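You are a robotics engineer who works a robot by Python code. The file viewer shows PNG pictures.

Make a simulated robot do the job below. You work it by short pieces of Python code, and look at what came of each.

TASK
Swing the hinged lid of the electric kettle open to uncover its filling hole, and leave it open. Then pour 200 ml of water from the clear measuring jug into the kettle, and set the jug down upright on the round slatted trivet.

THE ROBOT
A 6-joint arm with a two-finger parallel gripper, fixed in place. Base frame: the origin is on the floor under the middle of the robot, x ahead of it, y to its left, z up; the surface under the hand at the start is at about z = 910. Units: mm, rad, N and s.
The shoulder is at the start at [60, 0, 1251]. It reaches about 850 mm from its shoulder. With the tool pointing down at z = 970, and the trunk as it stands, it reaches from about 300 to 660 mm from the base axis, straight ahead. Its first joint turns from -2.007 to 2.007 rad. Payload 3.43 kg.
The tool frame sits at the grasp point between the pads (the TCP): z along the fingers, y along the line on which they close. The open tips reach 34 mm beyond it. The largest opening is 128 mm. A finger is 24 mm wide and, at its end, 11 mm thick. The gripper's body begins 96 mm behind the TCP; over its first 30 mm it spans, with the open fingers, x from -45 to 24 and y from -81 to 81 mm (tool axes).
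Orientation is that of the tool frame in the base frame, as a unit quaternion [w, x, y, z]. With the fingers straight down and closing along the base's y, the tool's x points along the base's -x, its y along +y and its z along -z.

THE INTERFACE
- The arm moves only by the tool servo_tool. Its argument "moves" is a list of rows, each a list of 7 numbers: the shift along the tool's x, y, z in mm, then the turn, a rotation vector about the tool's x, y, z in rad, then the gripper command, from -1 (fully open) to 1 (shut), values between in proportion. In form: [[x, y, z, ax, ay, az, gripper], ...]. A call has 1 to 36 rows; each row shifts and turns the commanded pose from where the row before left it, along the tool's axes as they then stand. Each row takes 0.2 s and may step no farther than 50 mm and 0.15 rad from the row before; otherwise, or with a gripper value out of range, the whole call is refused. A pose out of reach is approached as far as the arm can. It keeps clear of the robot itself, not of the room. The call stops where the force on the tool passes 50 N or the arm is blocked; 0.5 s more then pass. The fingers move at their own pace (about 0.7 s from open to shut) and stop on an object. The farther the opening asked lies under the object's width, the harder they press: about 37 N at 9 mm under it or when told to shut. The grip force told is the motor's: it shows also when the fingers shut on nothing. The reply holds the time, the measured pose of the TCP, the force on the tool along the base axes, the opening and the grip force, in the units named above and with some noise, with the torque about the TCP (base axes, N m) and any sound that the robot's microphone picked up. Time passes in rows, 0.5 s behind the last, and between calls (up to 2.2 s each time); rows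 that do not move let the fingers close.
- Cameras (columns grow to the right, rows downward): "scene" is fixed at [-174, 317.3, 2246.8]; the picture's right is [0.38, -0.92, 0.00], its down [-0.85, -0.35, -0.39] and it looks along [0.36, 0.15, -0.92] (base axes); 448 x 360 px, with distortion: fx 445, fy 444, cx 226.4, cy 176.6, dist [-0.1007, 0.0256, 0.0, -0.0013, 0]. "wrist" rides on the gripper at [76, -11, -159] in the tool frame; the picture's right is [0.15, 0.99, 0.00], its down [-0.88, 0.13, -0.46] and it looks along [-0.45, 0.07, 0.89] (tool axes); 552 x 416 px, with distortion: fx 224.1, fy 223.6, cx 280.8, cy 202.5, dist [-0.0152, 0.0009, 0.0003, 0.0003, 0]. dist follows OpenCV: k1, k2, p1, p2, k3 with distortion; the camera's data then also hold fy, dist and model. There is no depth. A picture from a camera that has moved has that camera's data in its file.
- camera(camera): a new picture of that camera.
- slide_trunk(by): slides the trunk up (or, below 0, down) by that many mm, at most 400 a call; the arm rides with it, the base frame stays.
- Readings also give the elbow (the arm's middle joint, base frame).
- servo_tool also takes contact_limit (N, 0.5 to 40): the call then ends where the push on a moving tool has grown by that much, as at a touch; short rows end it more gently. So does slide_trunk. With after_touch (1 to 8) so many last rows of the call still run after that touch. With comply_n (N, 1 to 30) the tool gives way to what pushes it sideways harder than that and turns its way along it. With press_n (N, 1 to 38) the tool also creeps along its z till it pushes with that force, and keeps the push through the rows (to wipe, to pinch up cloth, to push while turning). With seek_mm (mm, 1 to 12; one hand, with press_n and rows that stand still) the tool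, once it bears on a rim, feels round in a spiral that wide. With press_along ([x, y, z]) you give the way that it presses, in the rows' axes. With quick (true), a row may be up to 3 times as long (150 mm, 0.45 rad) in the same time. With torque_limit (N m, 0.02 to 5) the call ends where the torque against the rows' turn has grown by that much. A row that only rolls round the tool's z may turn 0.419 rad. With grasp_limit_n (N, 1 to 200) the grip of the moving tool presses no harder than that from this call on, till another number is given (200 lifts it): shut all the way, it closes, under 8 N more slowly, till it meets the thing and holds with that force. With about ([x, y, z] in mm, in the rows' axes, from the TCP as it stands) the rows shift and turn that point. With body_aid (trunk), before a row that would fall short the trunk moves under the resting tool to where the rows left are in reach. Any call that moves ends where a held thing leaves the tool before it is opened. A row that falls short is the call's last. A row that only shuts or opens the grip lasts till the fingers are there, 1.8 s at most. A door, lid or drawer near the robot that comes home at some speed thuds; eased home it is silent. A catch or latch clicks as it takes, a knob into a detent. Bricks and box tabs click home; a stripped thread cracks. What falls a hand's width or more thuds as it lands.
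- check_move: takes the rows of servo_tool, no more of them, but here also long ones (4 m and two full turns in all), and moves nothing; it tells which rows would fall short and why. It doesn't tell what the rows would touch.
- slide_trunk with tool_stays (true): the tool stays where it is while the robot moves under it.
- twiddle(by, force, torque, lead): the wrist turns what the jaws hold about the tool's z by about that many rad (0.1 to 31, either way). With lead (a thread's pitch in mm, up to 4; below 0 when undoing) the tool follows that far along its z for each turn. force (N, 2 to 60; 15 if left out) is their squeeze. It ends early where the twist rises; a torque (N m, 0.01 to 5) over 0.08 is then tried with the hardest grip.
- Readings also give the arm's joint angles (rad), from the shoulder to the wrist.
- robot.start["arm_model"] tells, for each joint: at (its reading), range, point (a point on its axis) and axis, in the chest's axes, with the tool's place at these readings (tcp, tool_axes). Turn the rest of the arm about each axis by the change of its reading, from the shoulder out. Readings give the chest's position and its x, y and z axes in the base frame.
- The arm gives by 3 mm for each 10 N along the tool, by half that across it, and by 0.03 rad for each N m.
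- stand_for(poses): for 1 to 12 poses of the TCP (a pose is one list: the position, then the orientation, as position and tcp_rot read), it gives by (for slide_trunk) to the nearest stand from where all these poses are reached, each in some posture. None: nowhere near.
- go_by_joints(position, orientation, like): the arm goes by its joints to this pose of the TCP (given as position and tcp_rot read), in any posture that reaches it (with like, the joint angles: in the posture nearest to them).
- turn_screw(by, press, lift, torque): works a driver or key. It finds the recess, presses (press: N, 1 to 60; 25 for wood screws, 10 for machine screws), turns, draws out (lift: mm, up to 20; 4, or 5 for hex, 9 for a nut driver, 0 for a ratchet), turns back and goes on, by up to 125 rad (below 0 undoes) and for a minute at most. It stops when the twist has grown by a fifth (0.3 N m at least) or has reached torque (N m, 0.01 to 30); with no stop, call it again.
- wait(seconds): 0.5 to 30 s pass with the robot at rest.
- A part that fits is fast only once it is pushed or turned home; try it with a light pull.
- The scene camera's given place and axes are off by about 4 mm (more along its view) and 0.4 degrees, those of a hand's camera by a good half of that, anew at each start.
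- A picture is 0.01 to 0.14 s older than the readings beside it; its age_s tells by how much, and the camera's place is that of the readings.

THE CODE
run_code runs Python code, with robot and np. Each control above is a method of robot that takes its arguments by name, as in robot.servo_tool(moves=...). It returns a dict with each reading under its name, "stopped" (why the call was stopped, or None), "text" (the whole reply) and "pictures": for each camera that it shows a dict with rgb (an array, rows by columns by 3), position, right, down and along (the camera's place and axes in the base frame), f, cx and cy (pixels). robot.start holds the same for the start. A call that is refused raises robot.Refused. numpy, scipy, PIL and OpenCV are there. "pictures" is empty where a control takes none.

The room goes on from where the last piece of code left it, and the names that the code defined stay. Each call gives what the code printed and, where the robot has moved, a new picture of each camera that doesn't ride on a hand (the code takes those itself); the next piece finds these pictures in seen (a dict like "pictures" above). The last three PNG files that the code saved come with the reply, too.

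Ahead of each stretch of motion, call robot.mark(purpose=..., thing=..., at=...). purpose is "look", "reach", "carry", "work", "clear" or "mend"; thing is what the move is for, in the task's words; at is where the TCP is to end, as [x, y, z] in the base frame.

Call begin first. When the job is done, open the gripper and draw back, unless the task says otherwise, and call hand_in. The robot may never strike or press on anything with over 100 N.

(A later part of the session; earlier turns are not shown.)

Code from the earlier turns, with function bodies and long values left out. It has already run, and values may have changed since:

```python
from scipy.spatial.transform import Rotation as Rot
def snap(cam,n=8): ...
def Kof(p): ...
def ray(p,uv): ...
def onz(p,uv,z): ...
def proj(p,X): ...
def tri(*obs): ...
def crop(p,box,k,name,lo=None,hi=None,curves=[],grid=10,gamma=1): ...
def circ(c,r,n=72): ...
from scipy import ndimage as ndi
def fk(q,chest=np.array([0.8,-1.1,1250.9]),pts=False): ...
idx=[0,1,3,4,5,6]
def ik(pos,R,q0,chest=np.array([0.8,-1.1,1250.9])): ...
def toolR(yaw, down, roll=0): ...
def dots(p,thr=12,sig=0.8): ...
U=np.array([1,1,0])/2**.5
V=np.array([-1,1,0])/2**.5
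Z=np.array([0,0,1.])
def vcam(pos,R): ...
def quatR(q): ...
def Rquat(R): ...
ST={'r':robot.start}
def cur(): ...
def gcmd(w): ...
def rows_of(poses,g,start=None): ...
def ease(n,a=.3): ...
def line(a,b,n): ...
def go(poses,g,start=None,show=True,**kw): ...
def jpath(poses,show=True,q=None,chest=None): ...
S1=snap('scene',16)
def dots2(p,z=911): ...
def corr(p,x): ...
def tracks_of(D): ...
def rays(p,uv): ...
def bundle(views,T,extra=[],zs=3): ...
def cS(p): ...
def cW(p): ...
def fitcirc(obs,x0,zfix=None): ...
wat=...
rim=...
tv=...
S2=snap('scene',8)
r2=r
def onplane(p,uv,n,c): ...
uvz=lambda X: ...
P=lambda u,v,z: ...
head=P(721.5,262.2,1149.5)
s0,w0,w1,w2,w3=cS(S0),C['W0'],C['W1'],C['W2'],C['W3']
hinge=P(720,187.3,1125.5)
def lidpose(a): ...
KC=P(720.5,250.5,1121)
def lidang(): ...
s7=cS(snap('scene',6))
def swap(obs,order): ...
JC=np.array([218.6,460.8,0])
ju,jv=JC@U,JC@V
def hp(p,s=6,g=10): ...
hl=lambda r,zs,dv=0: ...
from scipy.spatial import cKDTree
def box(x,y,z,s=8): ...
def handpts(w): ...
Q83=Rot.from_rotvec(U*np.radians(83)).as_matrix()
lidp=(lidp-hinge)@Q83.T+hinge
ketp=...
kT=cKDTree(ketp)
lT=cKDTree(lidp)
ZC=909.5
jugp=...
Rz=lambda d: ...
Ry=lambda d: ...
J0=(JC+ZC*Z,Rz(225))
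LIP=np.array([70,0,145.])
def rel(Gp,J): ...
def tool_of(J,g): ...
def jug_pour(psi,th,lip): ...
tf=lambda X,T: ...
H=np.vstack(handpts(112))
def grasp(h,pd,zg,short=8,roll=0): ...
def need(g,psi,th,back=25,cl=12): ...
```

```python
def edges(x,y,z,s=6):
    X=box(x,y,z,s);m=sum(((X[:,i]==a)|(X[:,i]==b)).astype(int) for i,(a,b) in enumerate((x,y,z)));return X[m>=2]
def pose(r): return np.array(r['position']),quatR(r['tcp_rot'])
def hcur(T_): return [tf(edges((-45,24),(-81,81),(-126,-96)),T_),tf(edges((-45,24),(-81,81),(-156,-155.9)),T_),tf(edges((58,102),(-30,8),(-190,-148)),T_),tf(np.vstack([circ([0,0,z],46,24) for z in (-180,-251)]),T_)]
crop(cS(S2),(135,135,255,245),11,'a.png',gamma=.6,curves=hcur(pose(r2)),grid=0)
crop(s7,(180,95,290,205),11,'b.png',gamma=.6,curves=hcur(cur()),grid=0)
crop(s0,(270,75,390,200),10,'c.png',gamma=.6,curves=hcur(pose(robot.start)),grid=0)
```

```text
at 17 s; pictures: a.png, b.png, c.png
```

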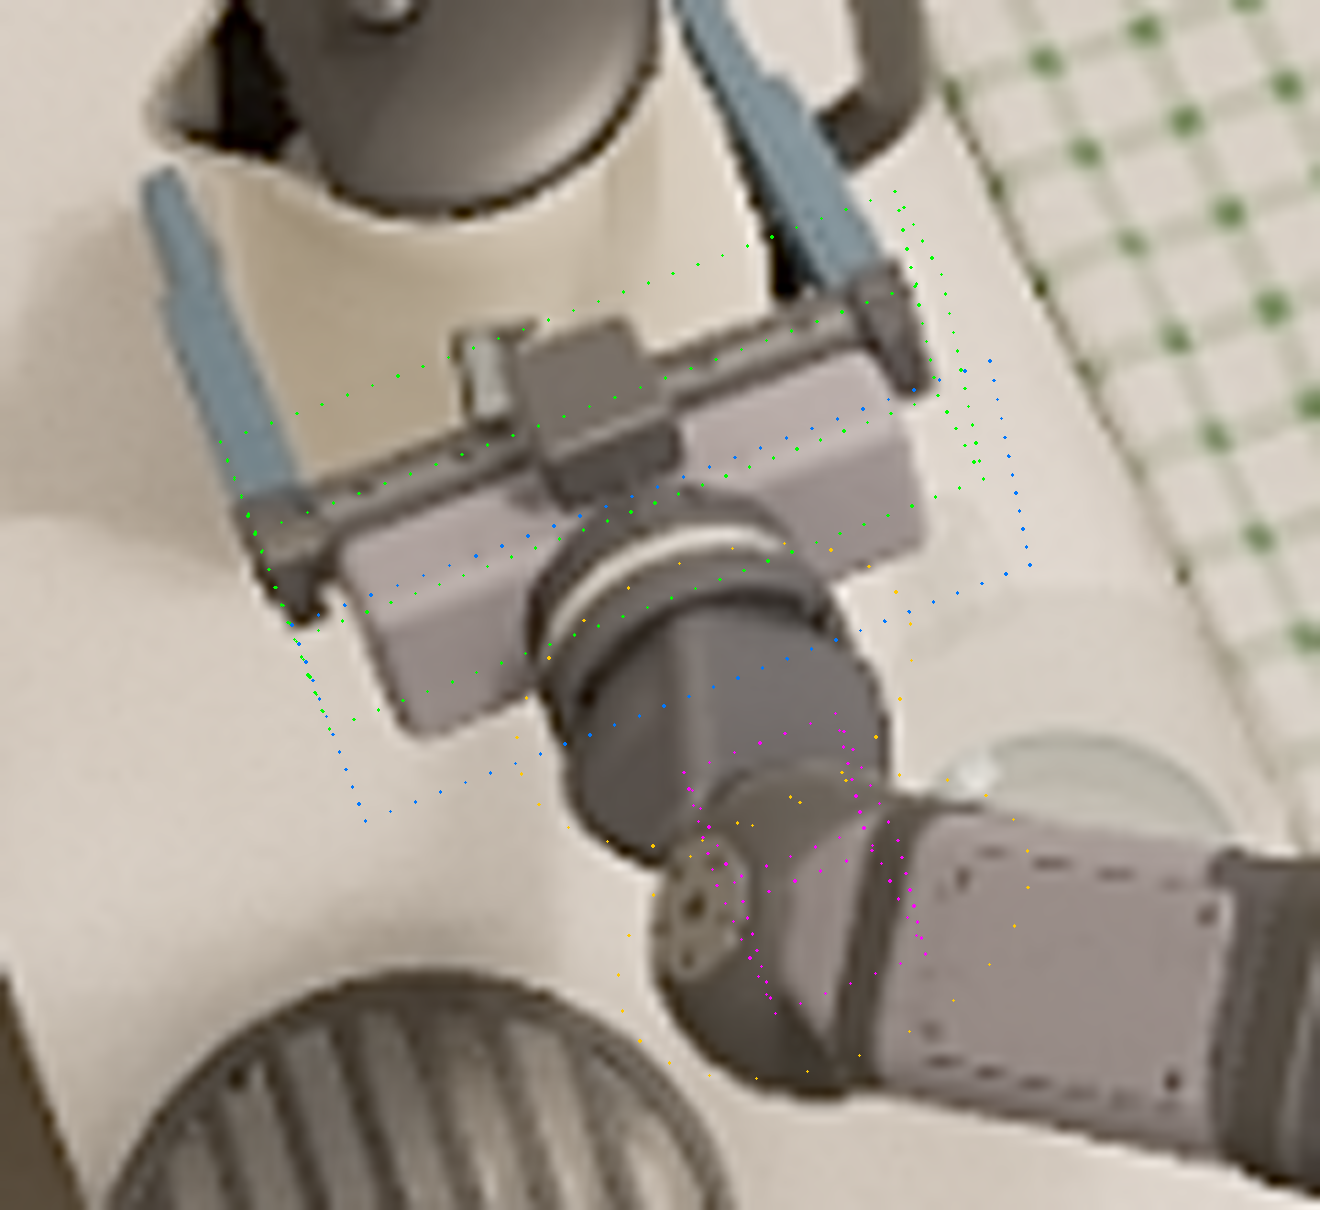

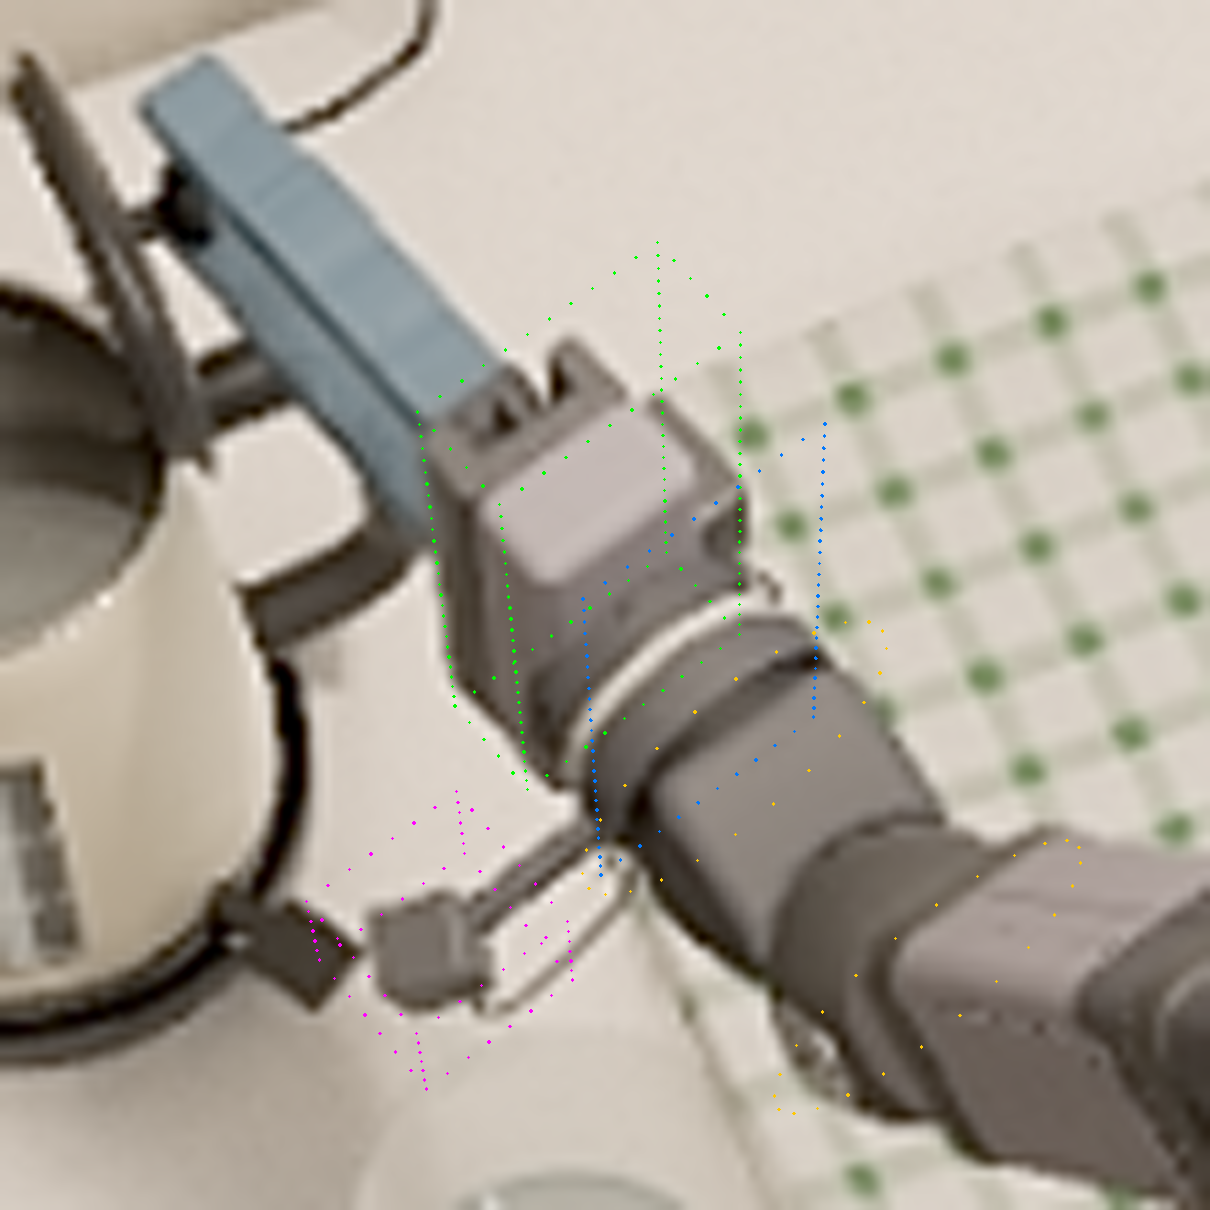

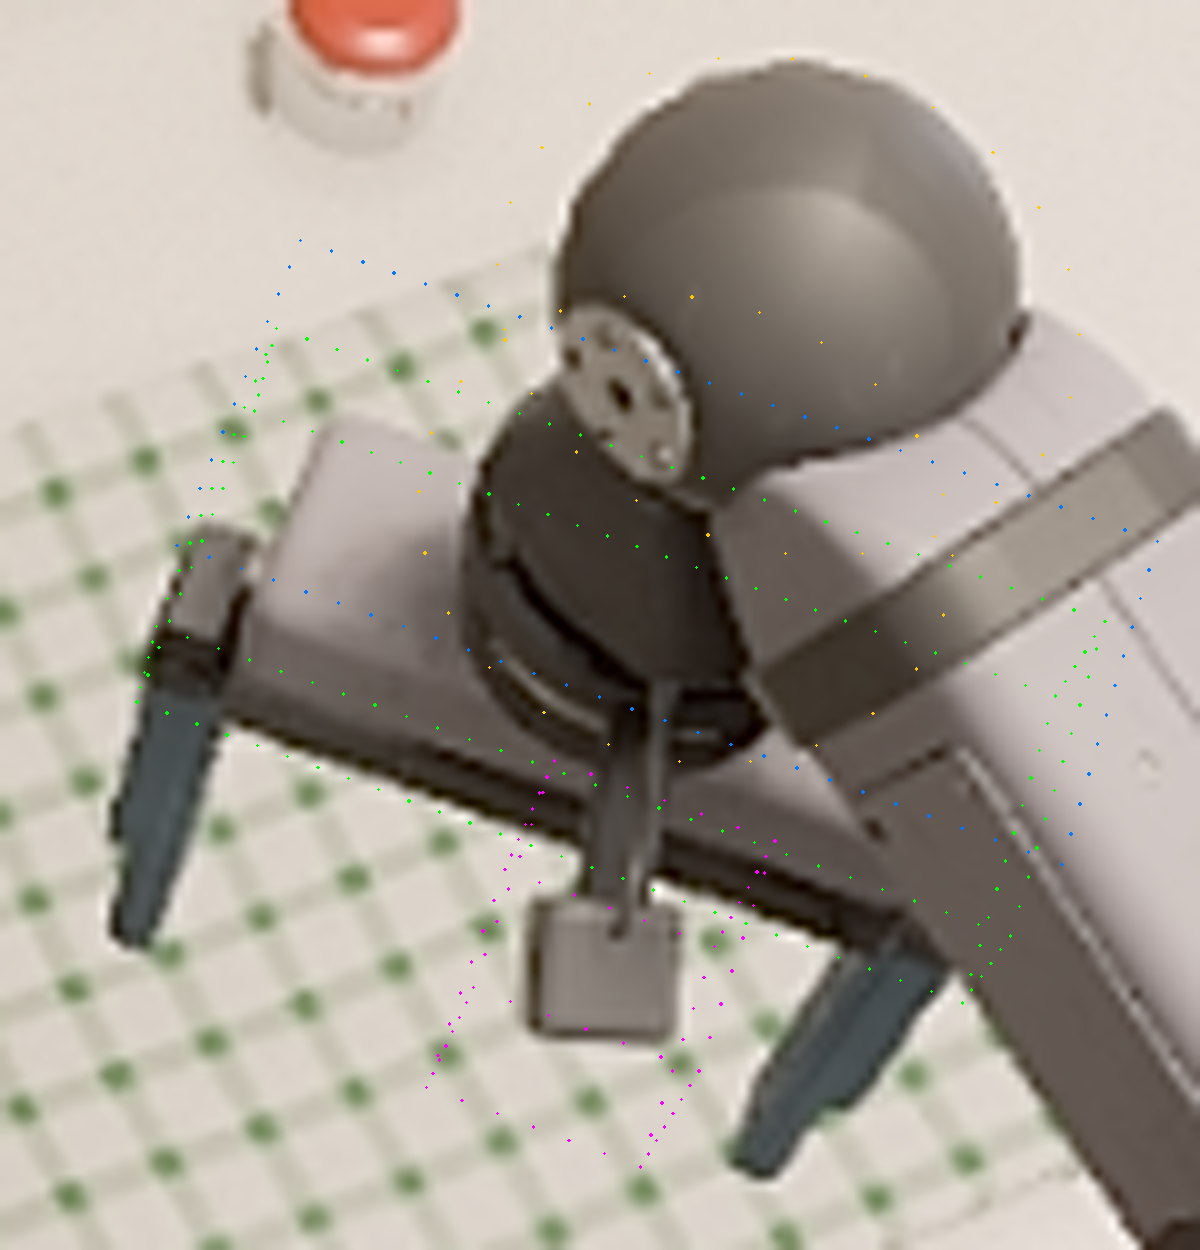

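```python
def handpts(w):
    f=[box((-12,12),sorted((s*w/2,s*(w/2+12))),(2,34),5) for s in (1,-1)]+[box((-13,13),sorted((s*w/2,s*(w/2+17))),(-108,2),6) for s in (1,-1)]
    b=[box((-24,24),(-68,68),(-140,-96),6),box((-45,-24),(-25,25),(-140,-96),6),box((-35,-24),(-46,46),(-140,-96),6)]+[circ([0,0,z],41,30) for z in range(-290,-135,10)]
    c=[box((64,97),(-26,4),(-183,-150))]
    return np.vstack(f),np.vstack(b),np.vstack(c)
H=np.vstack(handpts(111))
def jug_pour(psi,th,lip,eps=0): R=Rz(psi)@Ry(th)@Rz(-eps);return lip-R@LIP,R
def need(g,psi,th,eps=0,back=25,side=8,cl=12):
    for dz in range(10,140,3):
        J=jug_pour(psi,th,KC-back*Rz(psi)[:,0]-side*Rz(psi)[:,1]+Z*dz,eps);X=tf(H,tool_of(J,g))
        r=np.linalg.norm(X[:,:2]-KC[:2],axis=1)
        if not((r<63)&(X[:,2]<1121)).any() and kT.query(X)[0].min()>cl and kT.query(tf(jugp,J))[0].min()>cl: return dz,int(lT.query(X)[0].min())
for roll,pd,zg in [(0,10,1003),(0,15,988),(0,20,973),(0,25,958)]:
  for h in [-15,-20,-25]:
    Gp=grasp(h,pd,zg,14,roll);g=rel(Gp,J0)
    print(pd,zg,h,'low',tf(H,Gp)[:,2].min().round(),[[need(g,-20,th,eps) for th in [45,56,72]] for eps in [0,8]])
```

```text
10 1003 -15 low 936.0 [[(76, 22), (73, 30), (61, 35)], [(70, 30), (64, 37), (52, 37)]]
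10 1003 -20 low 936.0 [[(70, 30), (64, 37), (52, 39)], [(64, 37), (55, 43), (43, 41)]]
10 1003 -25 low 936.0 [[(64, 37), (55, 44), (43, 44)], [(61, 44), (52, 49), (37, 45)]]
15 988 -15 low 937.0 [[(82, 23), (73, 34), (61, 39)], [(73, 32), (64, 40), (49, 42)]]
15 988 -20 low 937.0 [[(76, 32), (64, 41), (52, 43)], [(70, 39), (58, 47), (43, 46)]]
15 988 -25 low 937.0 [[(70, 40), (55, 48), (43, 48)], [(67, 47), (52, 53), (37, 49)]]
20 973 -15 low 938.0 [[(85, 23), (73, 35), (61, 42)], [(79, 33), (64, 43), (49, 45)]]
20 973 -20 low 938.0 [[(79, 33), (64, 44), (49, 47)], [(73, 41), (55, 50), (40, 50)]]
20 973 -25 low 938.0 [[(70, 43), (55, 51), (37, 52)], [(67, 50), (52, 56), (13, 58)]]
25 958 -15 low 939.0 [[(88, 23), (73, 36), (58, 44)], [(82, 32), (64, 44), (46, 47)]]
25 958 -20 low 939.0 [[(79, 34), (64, 45), (43, 51)], [(73, 43), (58, 51), (13, 58)]]
25 958 -25 low 939.0 [[(70, 44), (55, 53), (13, 62)], [(67, 52), (49, 59), (13, 60)]]
at 17 s; pictures: none, as the robot has not moved
```

```python
jT=cKDTree(tf(jugp,J0));HO=np.vstack(handpts(128))
def appr(s): return grasp(-11-12*s**1.6,24-4*s,978-3*s,115-103*s)
q=np.array([-1.7,1.4,0,.6,2,-1.7,-.8])
for s in np.linspace(0,1,9):
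    T_=appr(s);q,e=ik(*T_,q);X=tf(HO,T_)
    if s==0: qP=q.copy()
    print(round(s,2),T_[0].round(),q[idx].round(2),round(e,1),'jug',jT.query(X)[0].min().round(1),'kettle',kT.query(X)[0].min().round(),'low',X[:,2].min().round())
p,R=cur();back=(p-75*R[:,2]-8*V,R)
qb,e=ik(*back,ST['r']['joint angles']);print(qb)
for s in np.linspace(0,1,11):
    T_=fk(qb+(qP-qb)*s);X=tf(HO,T_);print(round(s,2),T_[0].round(),T_[1][:,2].round(2),'jug',jT.query(X)[0].min().round(1),'kettle',kT.query(X)[0].min().round(),'lid',lT.query(X)[0].min().round(),'low',X[:,2].min().round())
print(robot.stand_for(poses=[[*appr(s)[0].tolist(),*Rquat(appr(s)[1])] for s in (0,.3,.6,1)])['text'])
```

```text
0.0 [ 115.  481. 1025.] [-1.88  1.32  0.94  2.21 -1.66 -0.75] 0.0 jug 36.4 kettle 143.0 low 997.0
0.12 [ 127.  479. 1018.] [-1.87  1.33  0.95  2.2  -1.64 -0.74] 0.0 jug 29.0 kettle 135.0 low 989.0
0.25 [ 138.  478. 1012.] [-1.84  1.35  0.94  2.19 -1.64 -0.73] 0.0 jug 22.6 kettle 126.0 low 981.0
0.38 [ 150.  477. 1006.] [-1.82  1.37  0.91  2.18 -1.65 -0.73] 0.0 jug 16.2 kettle 118.0 low 974.0
0.5 [ 162.  476. 1000.] [-1.8   1.41  0.87  2.18 -1.66 -0.74] 0.0 jug 12.3 kettle 111.0 low 967.0
0.62 [173. 474. 995.] [-1.77  1.44  0.83  2.17 -1.67 -0.75] 0.0 jug 9.5 kettle 105.0 low 959.0
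0.75 [185. 472. 989.] [-1.75  1.48  0.77  2.17 -1.69 -0.76] 0.0 jug 9.0 kettle 101.0 low 952.0
0.88 [197. 469. 984.] [-1.72  1.53  0.7   2.17 -1.72 -0.77] 0.0 jug 9.0 kettle 97.0 low 946.0
1.0 [208. 465. 979.] [-1.69  1.58  0.62  2.17 -1.75 -0.79] 0.0 jug 8.3 kettle 95.0 low 939.0
[-1.092  0.646  0.     2.076  0.042 -1.145  1.505]
0.0 [ 352.  538. 1203.] [ 0.5   0.87 -0.01] jug 68.9 kettle 45.0 lid 45.0 low 1122.0
0.1 [ 362.  557. 1217.] [0.6  0.8  0.08] jug 76.7 kettle 33.0 lid 41.0 low 1127.0
0.2 [ 365.  568. 1225.] [0.69 0.71 0.14] jug 80.0 kettle 36.0 lid 45.0 low 1129.0
0.3 [ 361.  573. 1224.] [0.78 0.6  0.16] jug 76.0 kettle 39.0 lid 49.0 low 1128.0
0.4 [ 350.  572. 1216.] [0.86 0.49 0.16] jug 69.1 kettle 38.0 lid 37.0 low 1118.0
0.5 [ 332.  567. 1198.] [0.92 0.36 0.12] jug 57.7 kettle 52.0 lid 15.0 low 1100.0
0.6 [ 306.  557. 1173.] [0.97 0.24 0.05] jug 45.1 kettle 86.0 lid 7.0 low 1078.0
0.7 [ 271.  543. 1140.] [ 0.99  0.13 -0.04] jug 25.3 kettle 55.0 lid 28.0 low 1055.0
0.8 [ 227.  526. 1103.] [ 0.99  0.02 -0.16] jug 10.2 kettle 48.0 lid 72.0 low 1030.0
0.9 [ 175.  505. 1064.] [ 0.96 -0.08 -0.28] jug 1.4 kettle 89.0 lid 140.0 low 1010.0
1.0 [ 115.  481. 1025.] [ 0.9  -0.17 -0.41] jug 36.4 kettle 143.0 lid 226.0 low 997.0
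by: -100.0
at 17 s; pictures: scene
```

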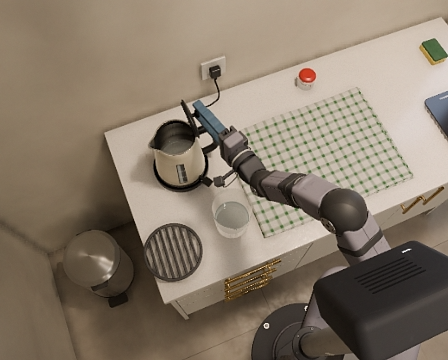

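```python
from scipy.interpolate import CubicSpline, PchipInterpolator
def ypr(R):
    z=R[:,2];yaw=np.degrees(np.arctan2(z[1],z[0]));d=np.degrees(np.arcsin(-z[2]))
    return yaw,d,np.degrees(Rot.from_matrix(toolR(yaw,d).T@R).as_rotvec()[2])
def retime(fn,n,a=.2,L=300):
    ts=np.linspace(0,1,301);Ps=[fn(t) for t in ts]
    d=np.r_[0,np.cumsum([np.hypot(np.linalg.norm(b[0]-a_[0]),L*Rot.from_matrix(a_[1].T@b[1]).magnitude()) for a_,b in zip(Ps,Ps[1:])])]
    return [fn(np.interp(s*d[-1],d,ts)) for s in ease(n,a)]
def spl(ws):
    ws=np.array(ws,float);w=np.r_[1,1,1,np.full(ws.shape[1]-3,3.)];t=np.r_[0,np.cumsum(np.linalg.norm(np.diff(ws,axis=0)*w,axis=1))];return PchipInterpolator(t/t[-1],ws)
def tpath(ws,n,a=.2):
    f=spl(ws);return retime(lambda t:(f(t)[:3],toolR(*f(t)[3:])),n,a)
p,R=cur();print(ypr(R))
a0=appr(0)
ws=[[*p,*ypr(R)],[355,552,1203,56,1,84],[235,503,1180,22,11,42],[140,485,1110,-2,20,10],[*a0[0],*ypr(a0[1])]]
path=tpath(ws,20)
qs=jpath(path)
for T_ in path:
    X=tf(HO,T_);print([int(t.query(X)[0].min()) for t in (jT,kT,lT)],end=' ')
path2=[appr(s) for s in ease(10)]
print(robot.check_move(moves=rows_of(path+path2,-1))['text'])
rw=np.array(rows_of(path,-1));print(np.linalg.norm(rw[:,:3],axis=1).max(),np.linalg.norm(rw[:,3:6],axis=1).max())
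```

```text
(np.float64(60.3269352461189), np.float64(0.3543271938816154), np.float64(87.22416534949193))
[ 383.  607. 1203.] [-1.1   0.8   1.74  0.06 -0.96  1.49] 0.0 wr [ 258.  389. 1204.] el [ 168.  210. 1434.]
[ 378.  594. 1203.] [-1.11  0.76  1.81  0.08 -1.    1.47] 0.0 wr [ 251.  378. 1205.] el [ 164.  205. 1441.]
[ 366.  568. 1203.] [-1.12  0.7   1.93  0.13 -1.06  1.43] 0.0 wr [ 233.  355. 1206.] el [ 156.  196. 1454.]
[ 345.  545. 1203.] [-1.19  0.65  2.05  0.28 -1.11  1.32] 0.0 wr [ 198.  341. 1209.] el [ 138.  191. 1467.]
[ 326.  533. 1201.] [-1.28  0.62  2.09  0.47 -1.14  1.15] 0.0 wr [ 162.  343. 1212.] el [ 117.  191. 1473.]
[ 309.  525. 1198.] [-1.38  0.61  2.1   0.67 -1.15  0.97] 0.0 wr [ 130.  350. 1216.] el [  99.  193. 1475.]
[ 293.  519. 1195.] [-1.46  0.61  2.07  0.87 -1.16  0.78] 0.0 wr [ 100.  361. 1219.] el [  82.  196. 1475.]
[ 277.  514. 1192.] [-1.54  0.62  2.03  1.05 -1.18  0.59] 0.0 wr [  71.  373. 1222.] el [  67.  199. 1473.]
[ 261.  510. 1188.] [-1.61  0.64  1.97  1.23 -1.21  0.4 ] 0.0 wr [  45.  388. 1225.] el [  52.  204. 1468.]
[ 244.  505. 1183.] [-1.67  0.67  1.89  1.4  -1.25  0.21] 0.0 wr [  19.  403. 1227.] el [  39.  210. 1462.]
[ 225.  501. 1177.] [-1.73  0.71  1.81  1.55 -1.3   0.03] 0.0 wr [  -6.  419. 1228.] el [  26.  216. 1454.]
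[ 206.  496. 1168.] [-1.78  0.76  1.71  1.68 -1.36 -0.13] 0.0 wr [ -30.  435. 1226.] el [  14.  224. 1442.]
[ 186.  493. 1156.] [-1.82  0.82  1.61  1.8  -1.42 -0.27] 0.0 wr [ -52.  451. 1222.] el [   2.  233. 1428.]
[ 167.  489. 1141.] [-1.85  0.89  1.49  1.91 -1.48 -0.41] 0.0 wr [ -72.  467. 1215.] el [  -8.  242. 1410.]
[ 148.  486. 1122.] [-1.87  0.97  1.36  2.01 -1.54 -0.53] 0.0 wr [ -89.  484. 1204.] el [ -17.  252. 1389.]
[ 134.  484. 1097.] [-1.88  1.07  1.23  2.09 -1.59 -0.63] 0.0 wr [-100.  501. 1186.] el [ -24.  263. 1362.]
[ 123.  482. 1065.] [-1.89  1.18  1.1   2.16 -1.63 -0.7 ] 0.0 wr [-107.  513. 1161.] el [ -28.  273. 1331.]
[ 118.  481. 1039.] [-1.89  1.27  1.    2.19 -1.65 -0.73] 0.0 wr [-109.  521. 1139.] el [ -30.  278. 1306.]
[ 116.  481. 1027.] [-1.88  1.31  0.95  2.21 -1.65 -0.74] 0.0 wr [-110.  524. 1128.] el [ -30.  280. 1294.]
[ 115.  481. 1025.] [-1.88  1.32  0.94  2.21 -1.66 -0.75] 0.0 wr [-110.  525. 1127.] el [ -30.  281. 1292.]
[80, 6, 10] [81, 8, 15] [72, 16, 30] [68, 46, 45] [68, 70, 51] [66, 85, 54] [65, 100, 57] [63, 115, 62] [62, 123, 70] [61, 118, 79] [61, 115, 90] [64, 113, 103] [56, 113, 117] [44, 119, 133] [29, 130, 152] [15, 137, 173] [18, 141, 197] [31, 143, 215] [35, 143, 224] [36, 143, 225] every row is in reach
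33.957094588994266 0.1361826998578338
at 17 s; pictures: scene
```

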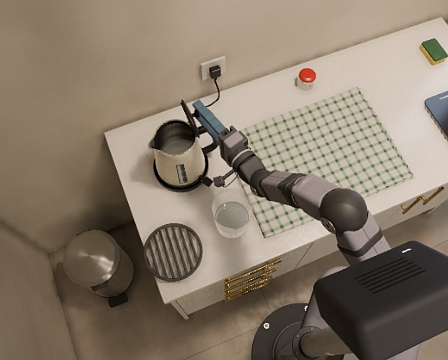

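```python
ws=[[*p,*ypr(R)],[355,552,1203,56,1,84],[235,503,1180,22,11,42],[128,486,1112,-6,21,8],[*a0[0],*ypr(a0[1])]]
path=tpath(ws,21);qs=jpath(path,False);print(np.min(qs,0))
print(min(jT.query(tf(HO,T_))[0].min() for T_ in tpath(ws,80)))
gs=[gcmd(50)]*3+[gcmd(70),gcmd(100)]+[-1]*16
ck=robot.check_move(moves=rows_of(path,gs))['text'];print(ck)
if 'every row' in ck:
    robot.mark(purpose='reach',thing='clear measuring jug',at=a0[0].tolist())
    go(path,gs,grasp_limit_n=200)
    W8=snap('wrist',16);w8=cW(W8);r8=ST['r']
    crop(w8,(0,0,552,416),3,'a.png',grid=50)
    crop(w8,(190,40,390,270),6,'b.png',lo=80,hi=220,curves=[circ(JC+964*Z,52,36),circ(JC+1054.6*Z,60,36),circ(JC+ZC*Z,50,36)])
```

```text
[-1.886  0.604  0.     0.941  0.062 -1.666 -0.747]
25.38418495327511
every row is in reach
time_s: 21.7
position: [116.3, 481.9, 1023.8]
tcp_rot: [0.541, 0.083, 0.835, -0.058]
contact_force: [-0.4, -0.7, 0.1]
torque: [0.0, 0.01, -0.02]
width: 127.7
finger_force: 0.0
joint angles: [-1.881, 1.325, 0.0, 0.923, 2.217, -1.665, -0.757]
elbow: [-31.5, 283.9, 1287.9]
joints allow a turn about the tool's z of: [3.665, -2.269]
trunk travel left (down, up): [-931.0, 59.0]
chest position: [0.8, -1.1, 1250.9]
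chest axes: [[1.0, 0.0, 0.0], [0.0, 1.0, 0.0], [0.0, 0.0, 1.0]]
err [ 0.828  1.054 -0.975] [-0.381  0.158 -0.616]
at 22 s; pictures: scene, a.png, b.png
```

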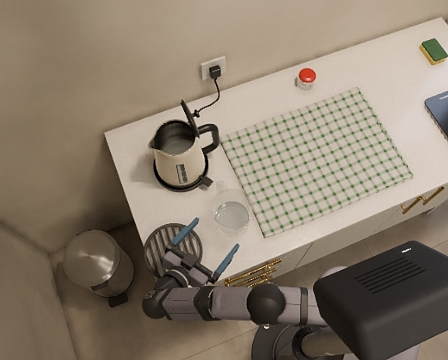

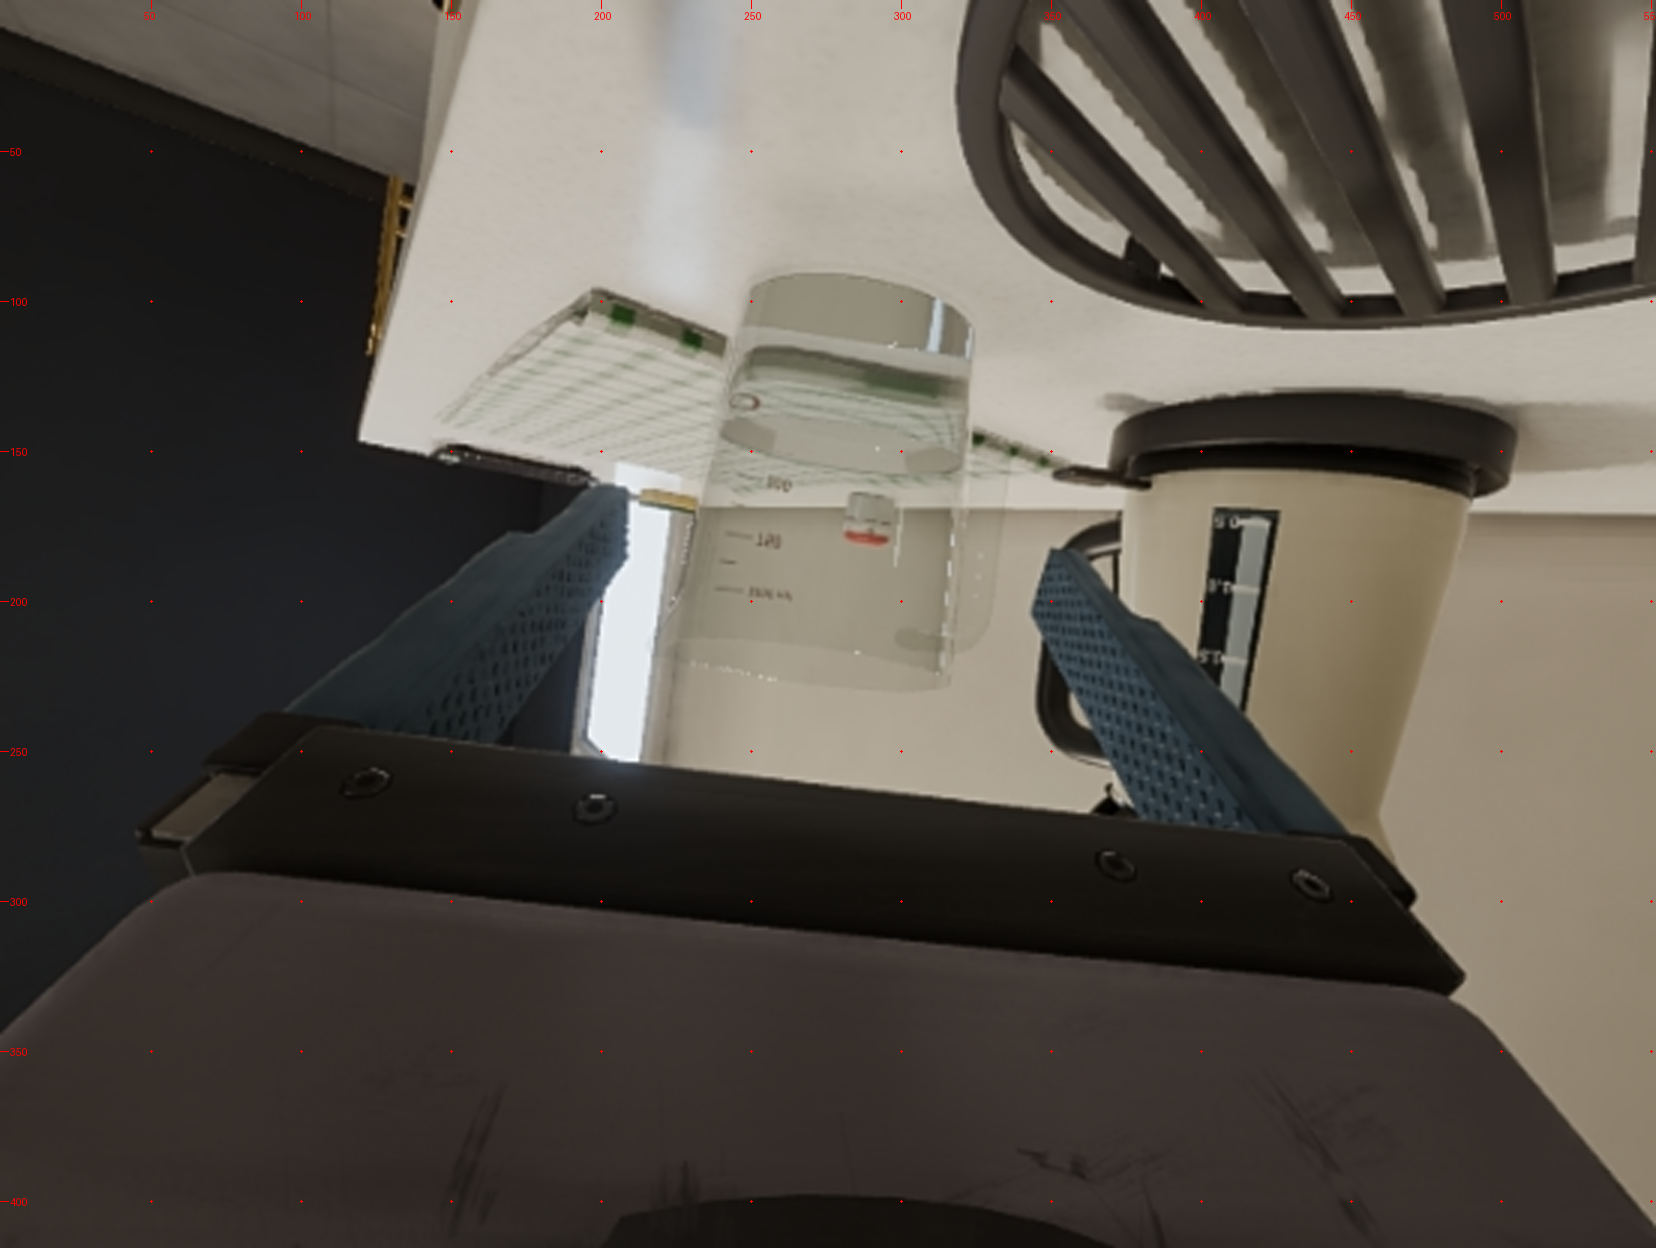

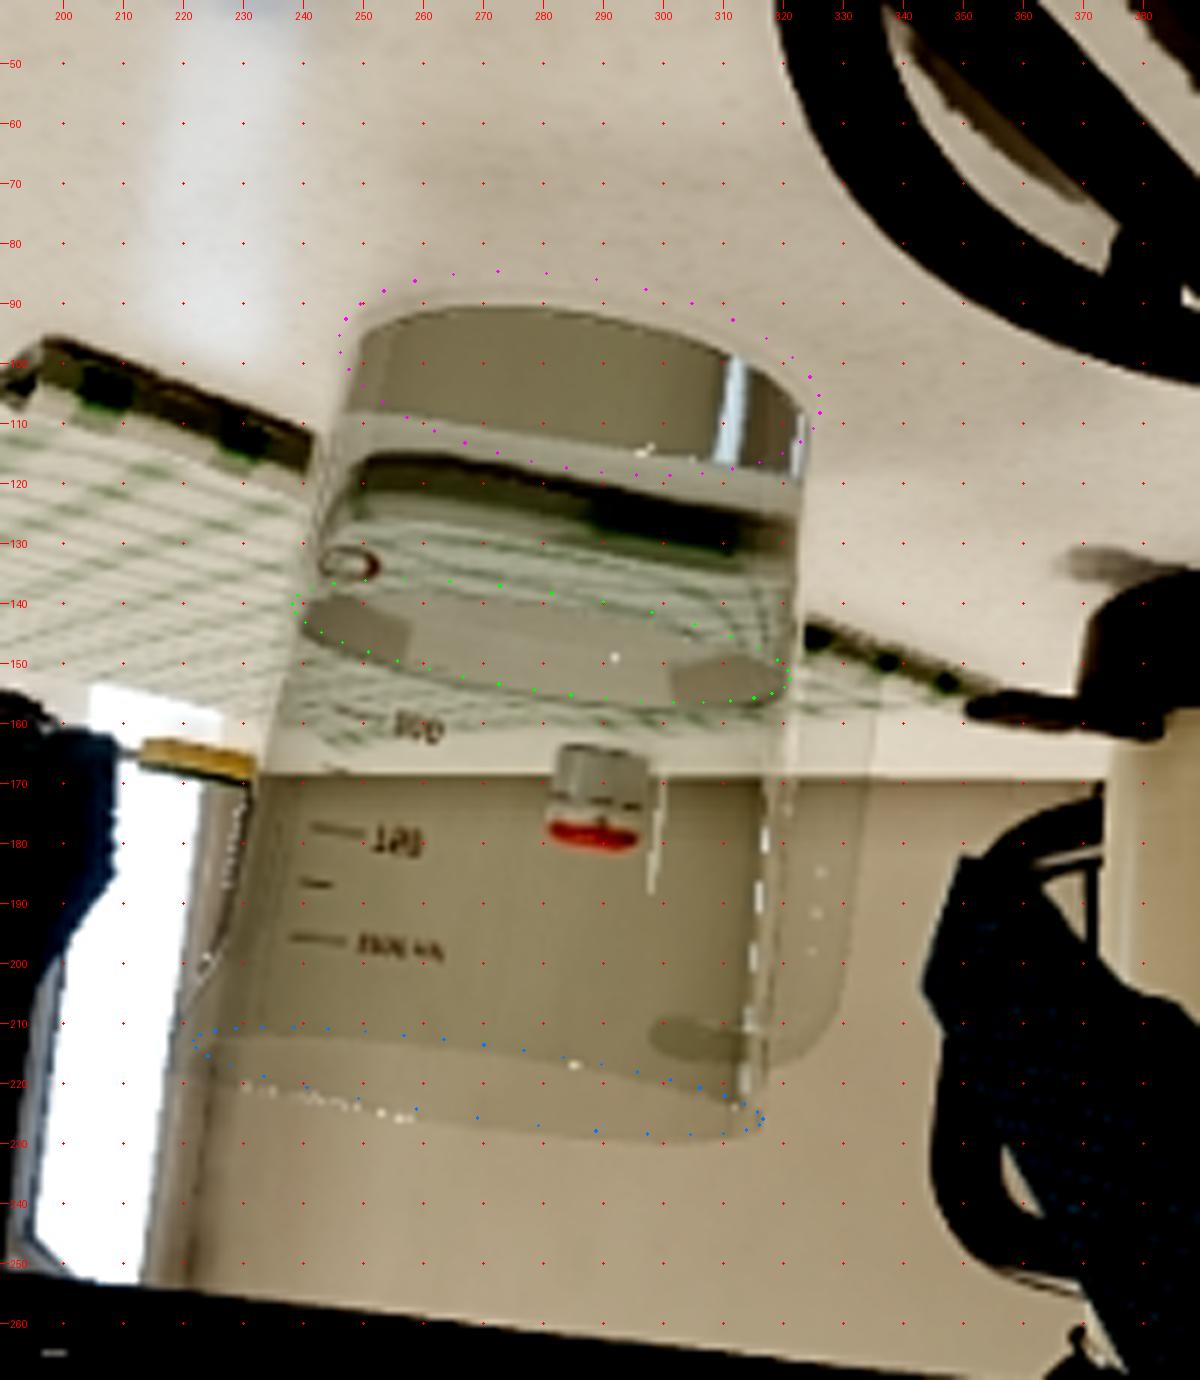

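```python
def oncone(p,uv,r0,k,far=True,J=None):
    J=J or J0;o=J[1].T@(p['position']-J[0]);d=J[1].T@ray(p,uv)
    a=d[0]**2+d[1]**2-(k*d[2])**2;rr=r0+k*o[2];b=2*(o[0]*d[0]+o[1]*d[1]-rr*k*d[2]);c=o[0]**2+o[1]**2-rr**2
    t=(-b+(1 if far else -1)*np.sqrt(b*b-4*a*c))/(2*a);X=o+t*d;return np.array([np.degrees(np.arctan2(X[1],X[0])),X[2]])
def tangent(p,uv,J=None):
    J=J or J0;o=J[1].T@(p['position']-J[0]);d=J[1].T@ray(p,uv);t=-(o[:2]@d[:2])/(d[:2]@d[:2]);X=o+t*d;return np.array([np.linalg.norm(X[:2]),X[2]])
crop(w8,(225,80,340,170),13,'a.png',lo=90,hi=215,grid=5)
crop(w8,(210,150,340,240),12,'b.png',lo=100,hi=200,grid=5)
for n,uv in [('500',(250,158.8)),('625',(245,167.8)),('750',(246,177.8)),('875',(242,186.7)),('1000',(242.5,196))]: print(n,oncone(w8,uv,50,.069))
print('far level',oncone(w8,(285,155.6),48,.069),'near',oncone(w8,(280,139.5),48,.069,False),'bottom',oncone(w8,(280,91),48,.069,False))
r=robot.wait(seconds=4);ST['r']=r;print(r['text']);F0=np.array(r['mean force']) if 'mean force' in r else None
```

```text
500 [78.693 68.906]
625 [72.269 82.943]
750 [77.71  96.502]
875 [ 73.285 109.955]
1000 [ 77.389 123.165]
far level [135.72   54.932] near [-53.52   55.906] bottom [-44.921   5.36 ]
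time_s: 25.7
position: [116.2, 482.0, 1024.3]
tcp_rot: [0.542, 0.082, 0.835, -0.055]
contact_force: [0.0, 0.0, 0.2]
mean force: [0.0, 0.01, 0.0]
torque: [0.01, 0.02, 0.02]
width: 127.7
finger_force: 0.2
joint angles: [-1.881, 1.323, 0.0, 0.925, 2.215, -1.663, -0.756]
elbow: [-31.5, 283.9, 1287.9]
trunk travel left (down, up): [-931.0, 59.0]
chest position: [0.8, -1.1, 1250.9]
chest axes: [[1.0, 0.0, 0.0], [0.0, 1.0, 0.0], [0.0, 0.0, 1.0]]
at 26 s; pictures: scene, a.png, b.png
```

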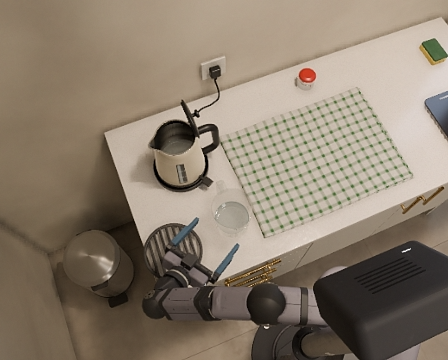

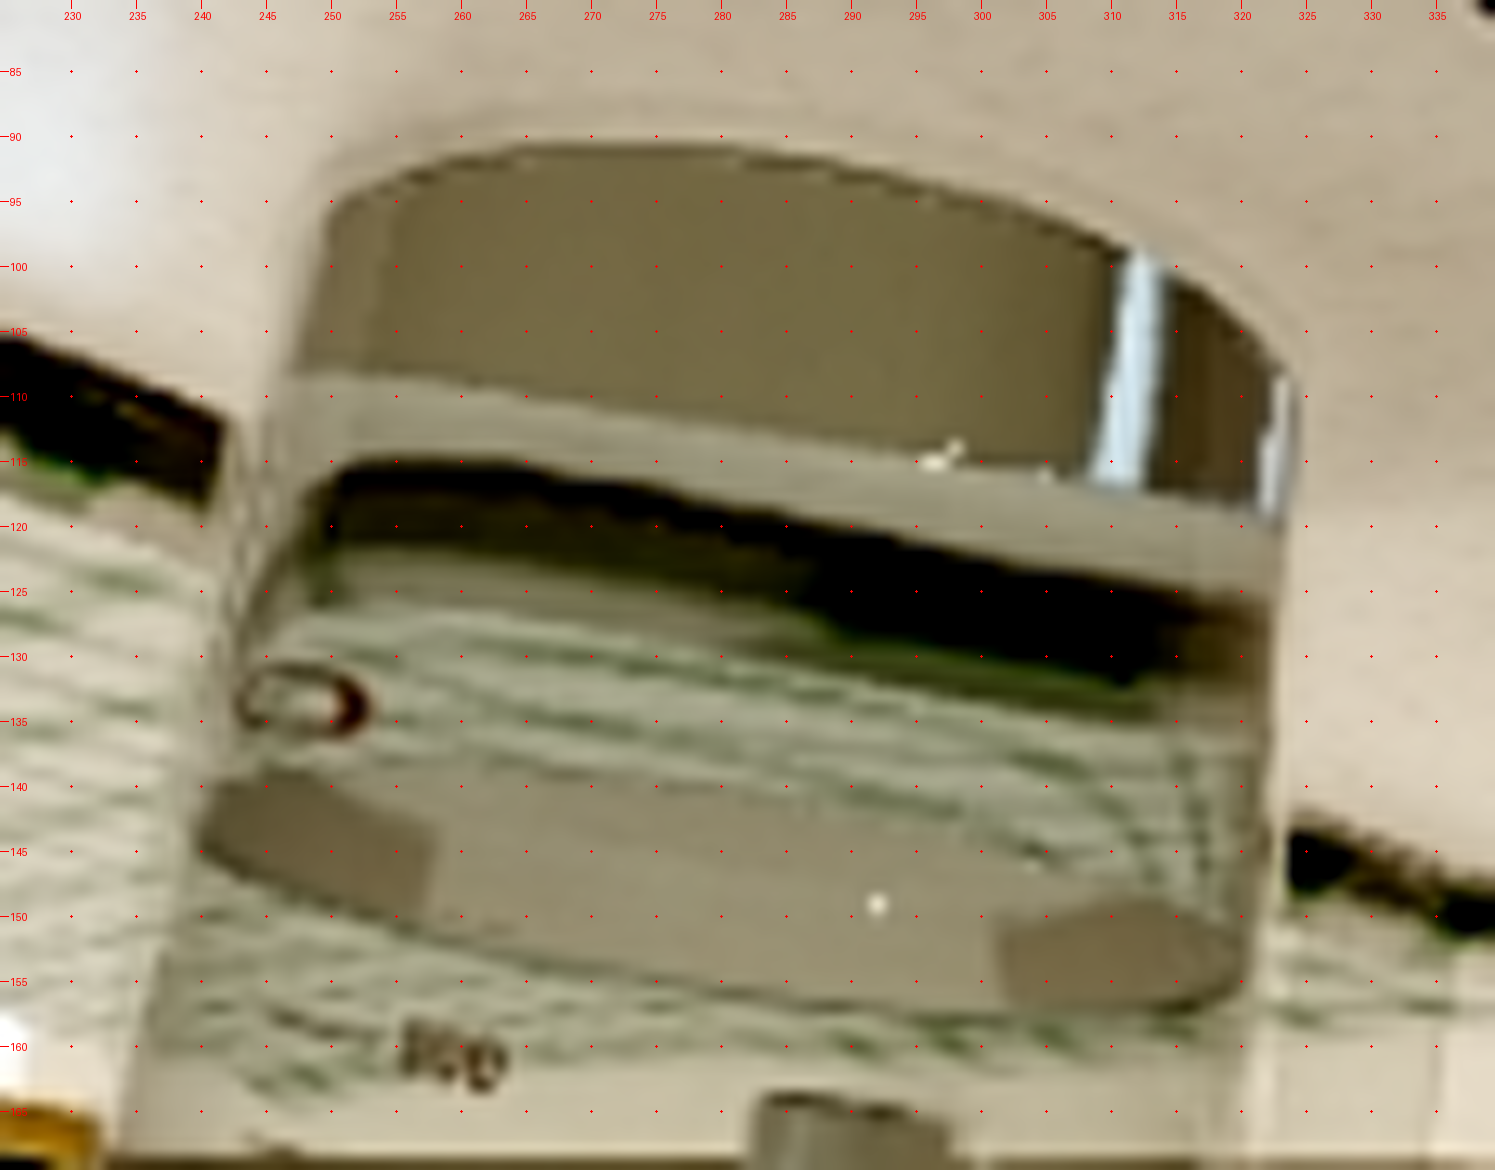

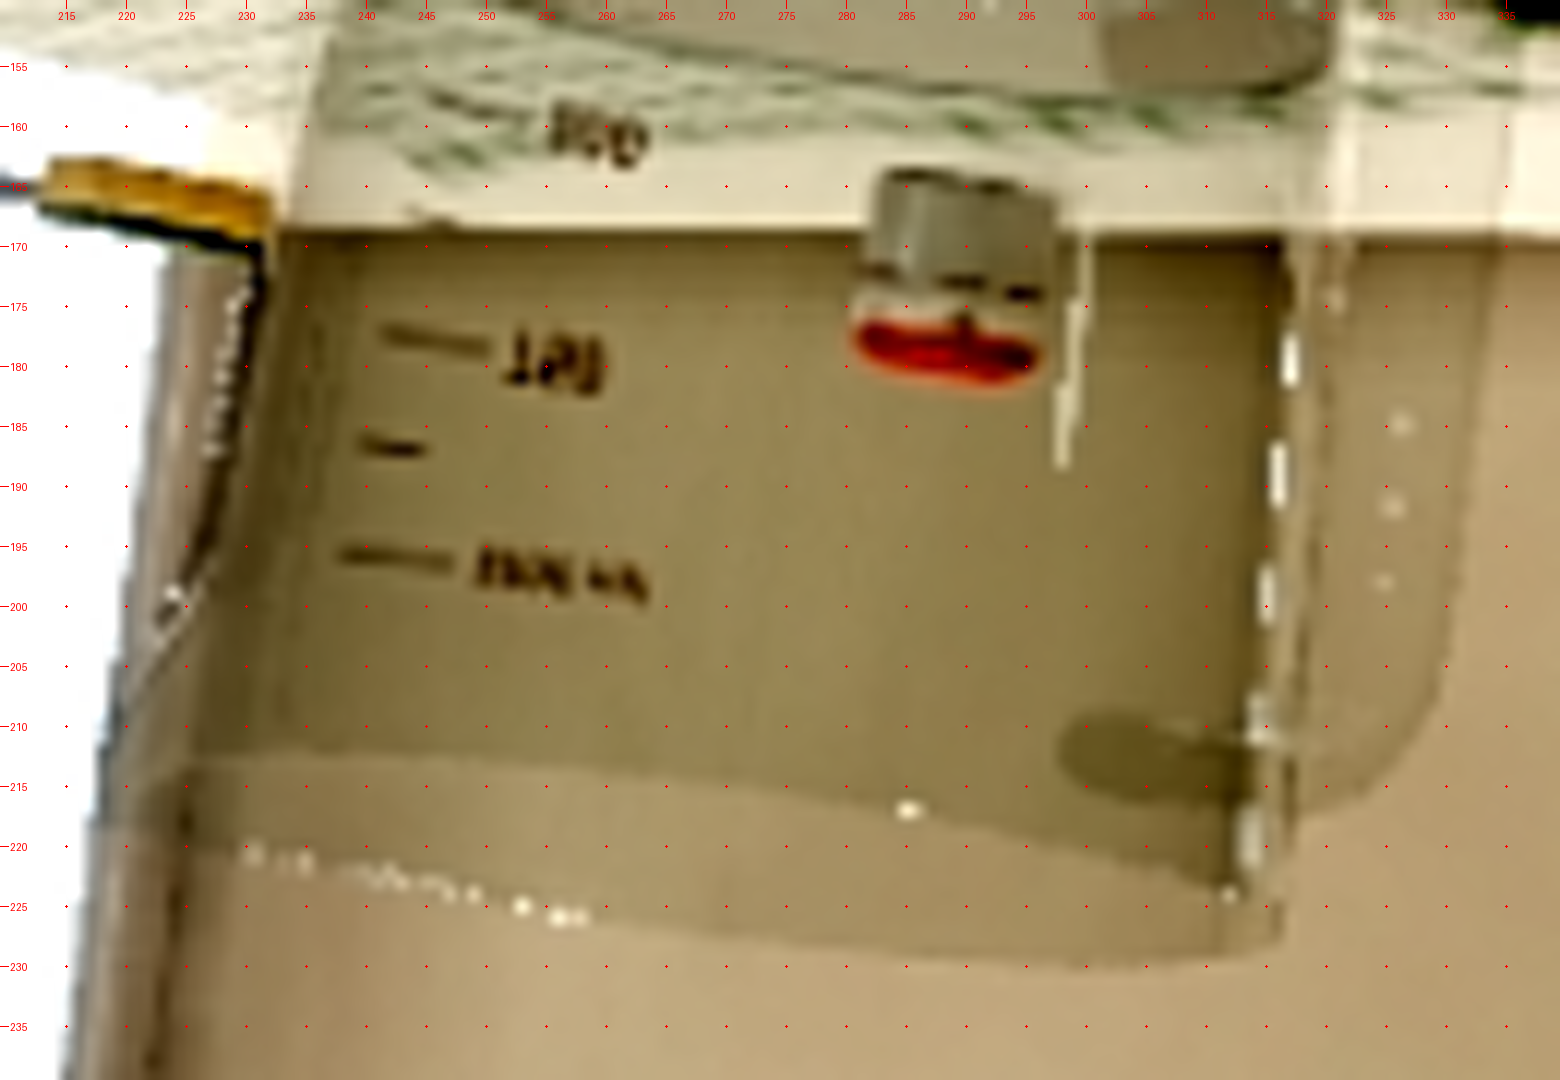

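```python
path2=[appr(s) for s in ease(11,.35)]
robot.mark(purpose='reach',thing='clear measuring jug',at=path2[-1][0].tolist())
go(path2,-1)
W9=snap('wrist',12);w9=cW(W9);r9=ST['r']
cv=[circ(JC+964.7*Z,51.8,36),circ(JC+1054.6*Z,60,36),circ(JC+915*Z,48.3,36)]
crop(w9,(150,40,420,280),5,'a.png',lo=30,hi=220,curves=cv)
s9=cS(snap('scene',8));crop(s9,(140,160,270,300),9,'b.png',curves=cv[:2],grid=0)
p,R=cur();print(R.T@(JC+975*Z-p))
```

```text
time_s: 28.4
position: [208.0, 465.1, 980.1]
tcp_rot: [0.561, 0.162, 0.804, -0.113]
contact_force: [-0.1, 0.2, -0.8]
torque: [-0.01, 0.0, 0.01]
width: 127.7
finger_force: 0.0
joint angles: [-1.695, 1.555, 0.0, 0.66, 2.171, -1.737, -0.78]
elbow: [24.9, 295.0, 1219.2]
joints allow a turn about the tool's z of: [3.665, -2.094]
trunk travel left (down, up): [-931.0, 59.0]
chest position: [0.8, -1.0, 1250.9]
chest axes: [[1.0, 0.0, 0.0], [0.0, 1.0, -0.0001], [0.0, 0.0001, 1.0]]
err [-0.22  -0.106  0.996] [0.077 0.173 0.218]
[ 0.839  0.14  12.495]
at 28 s; pictures: scene, a.png, b.png
```

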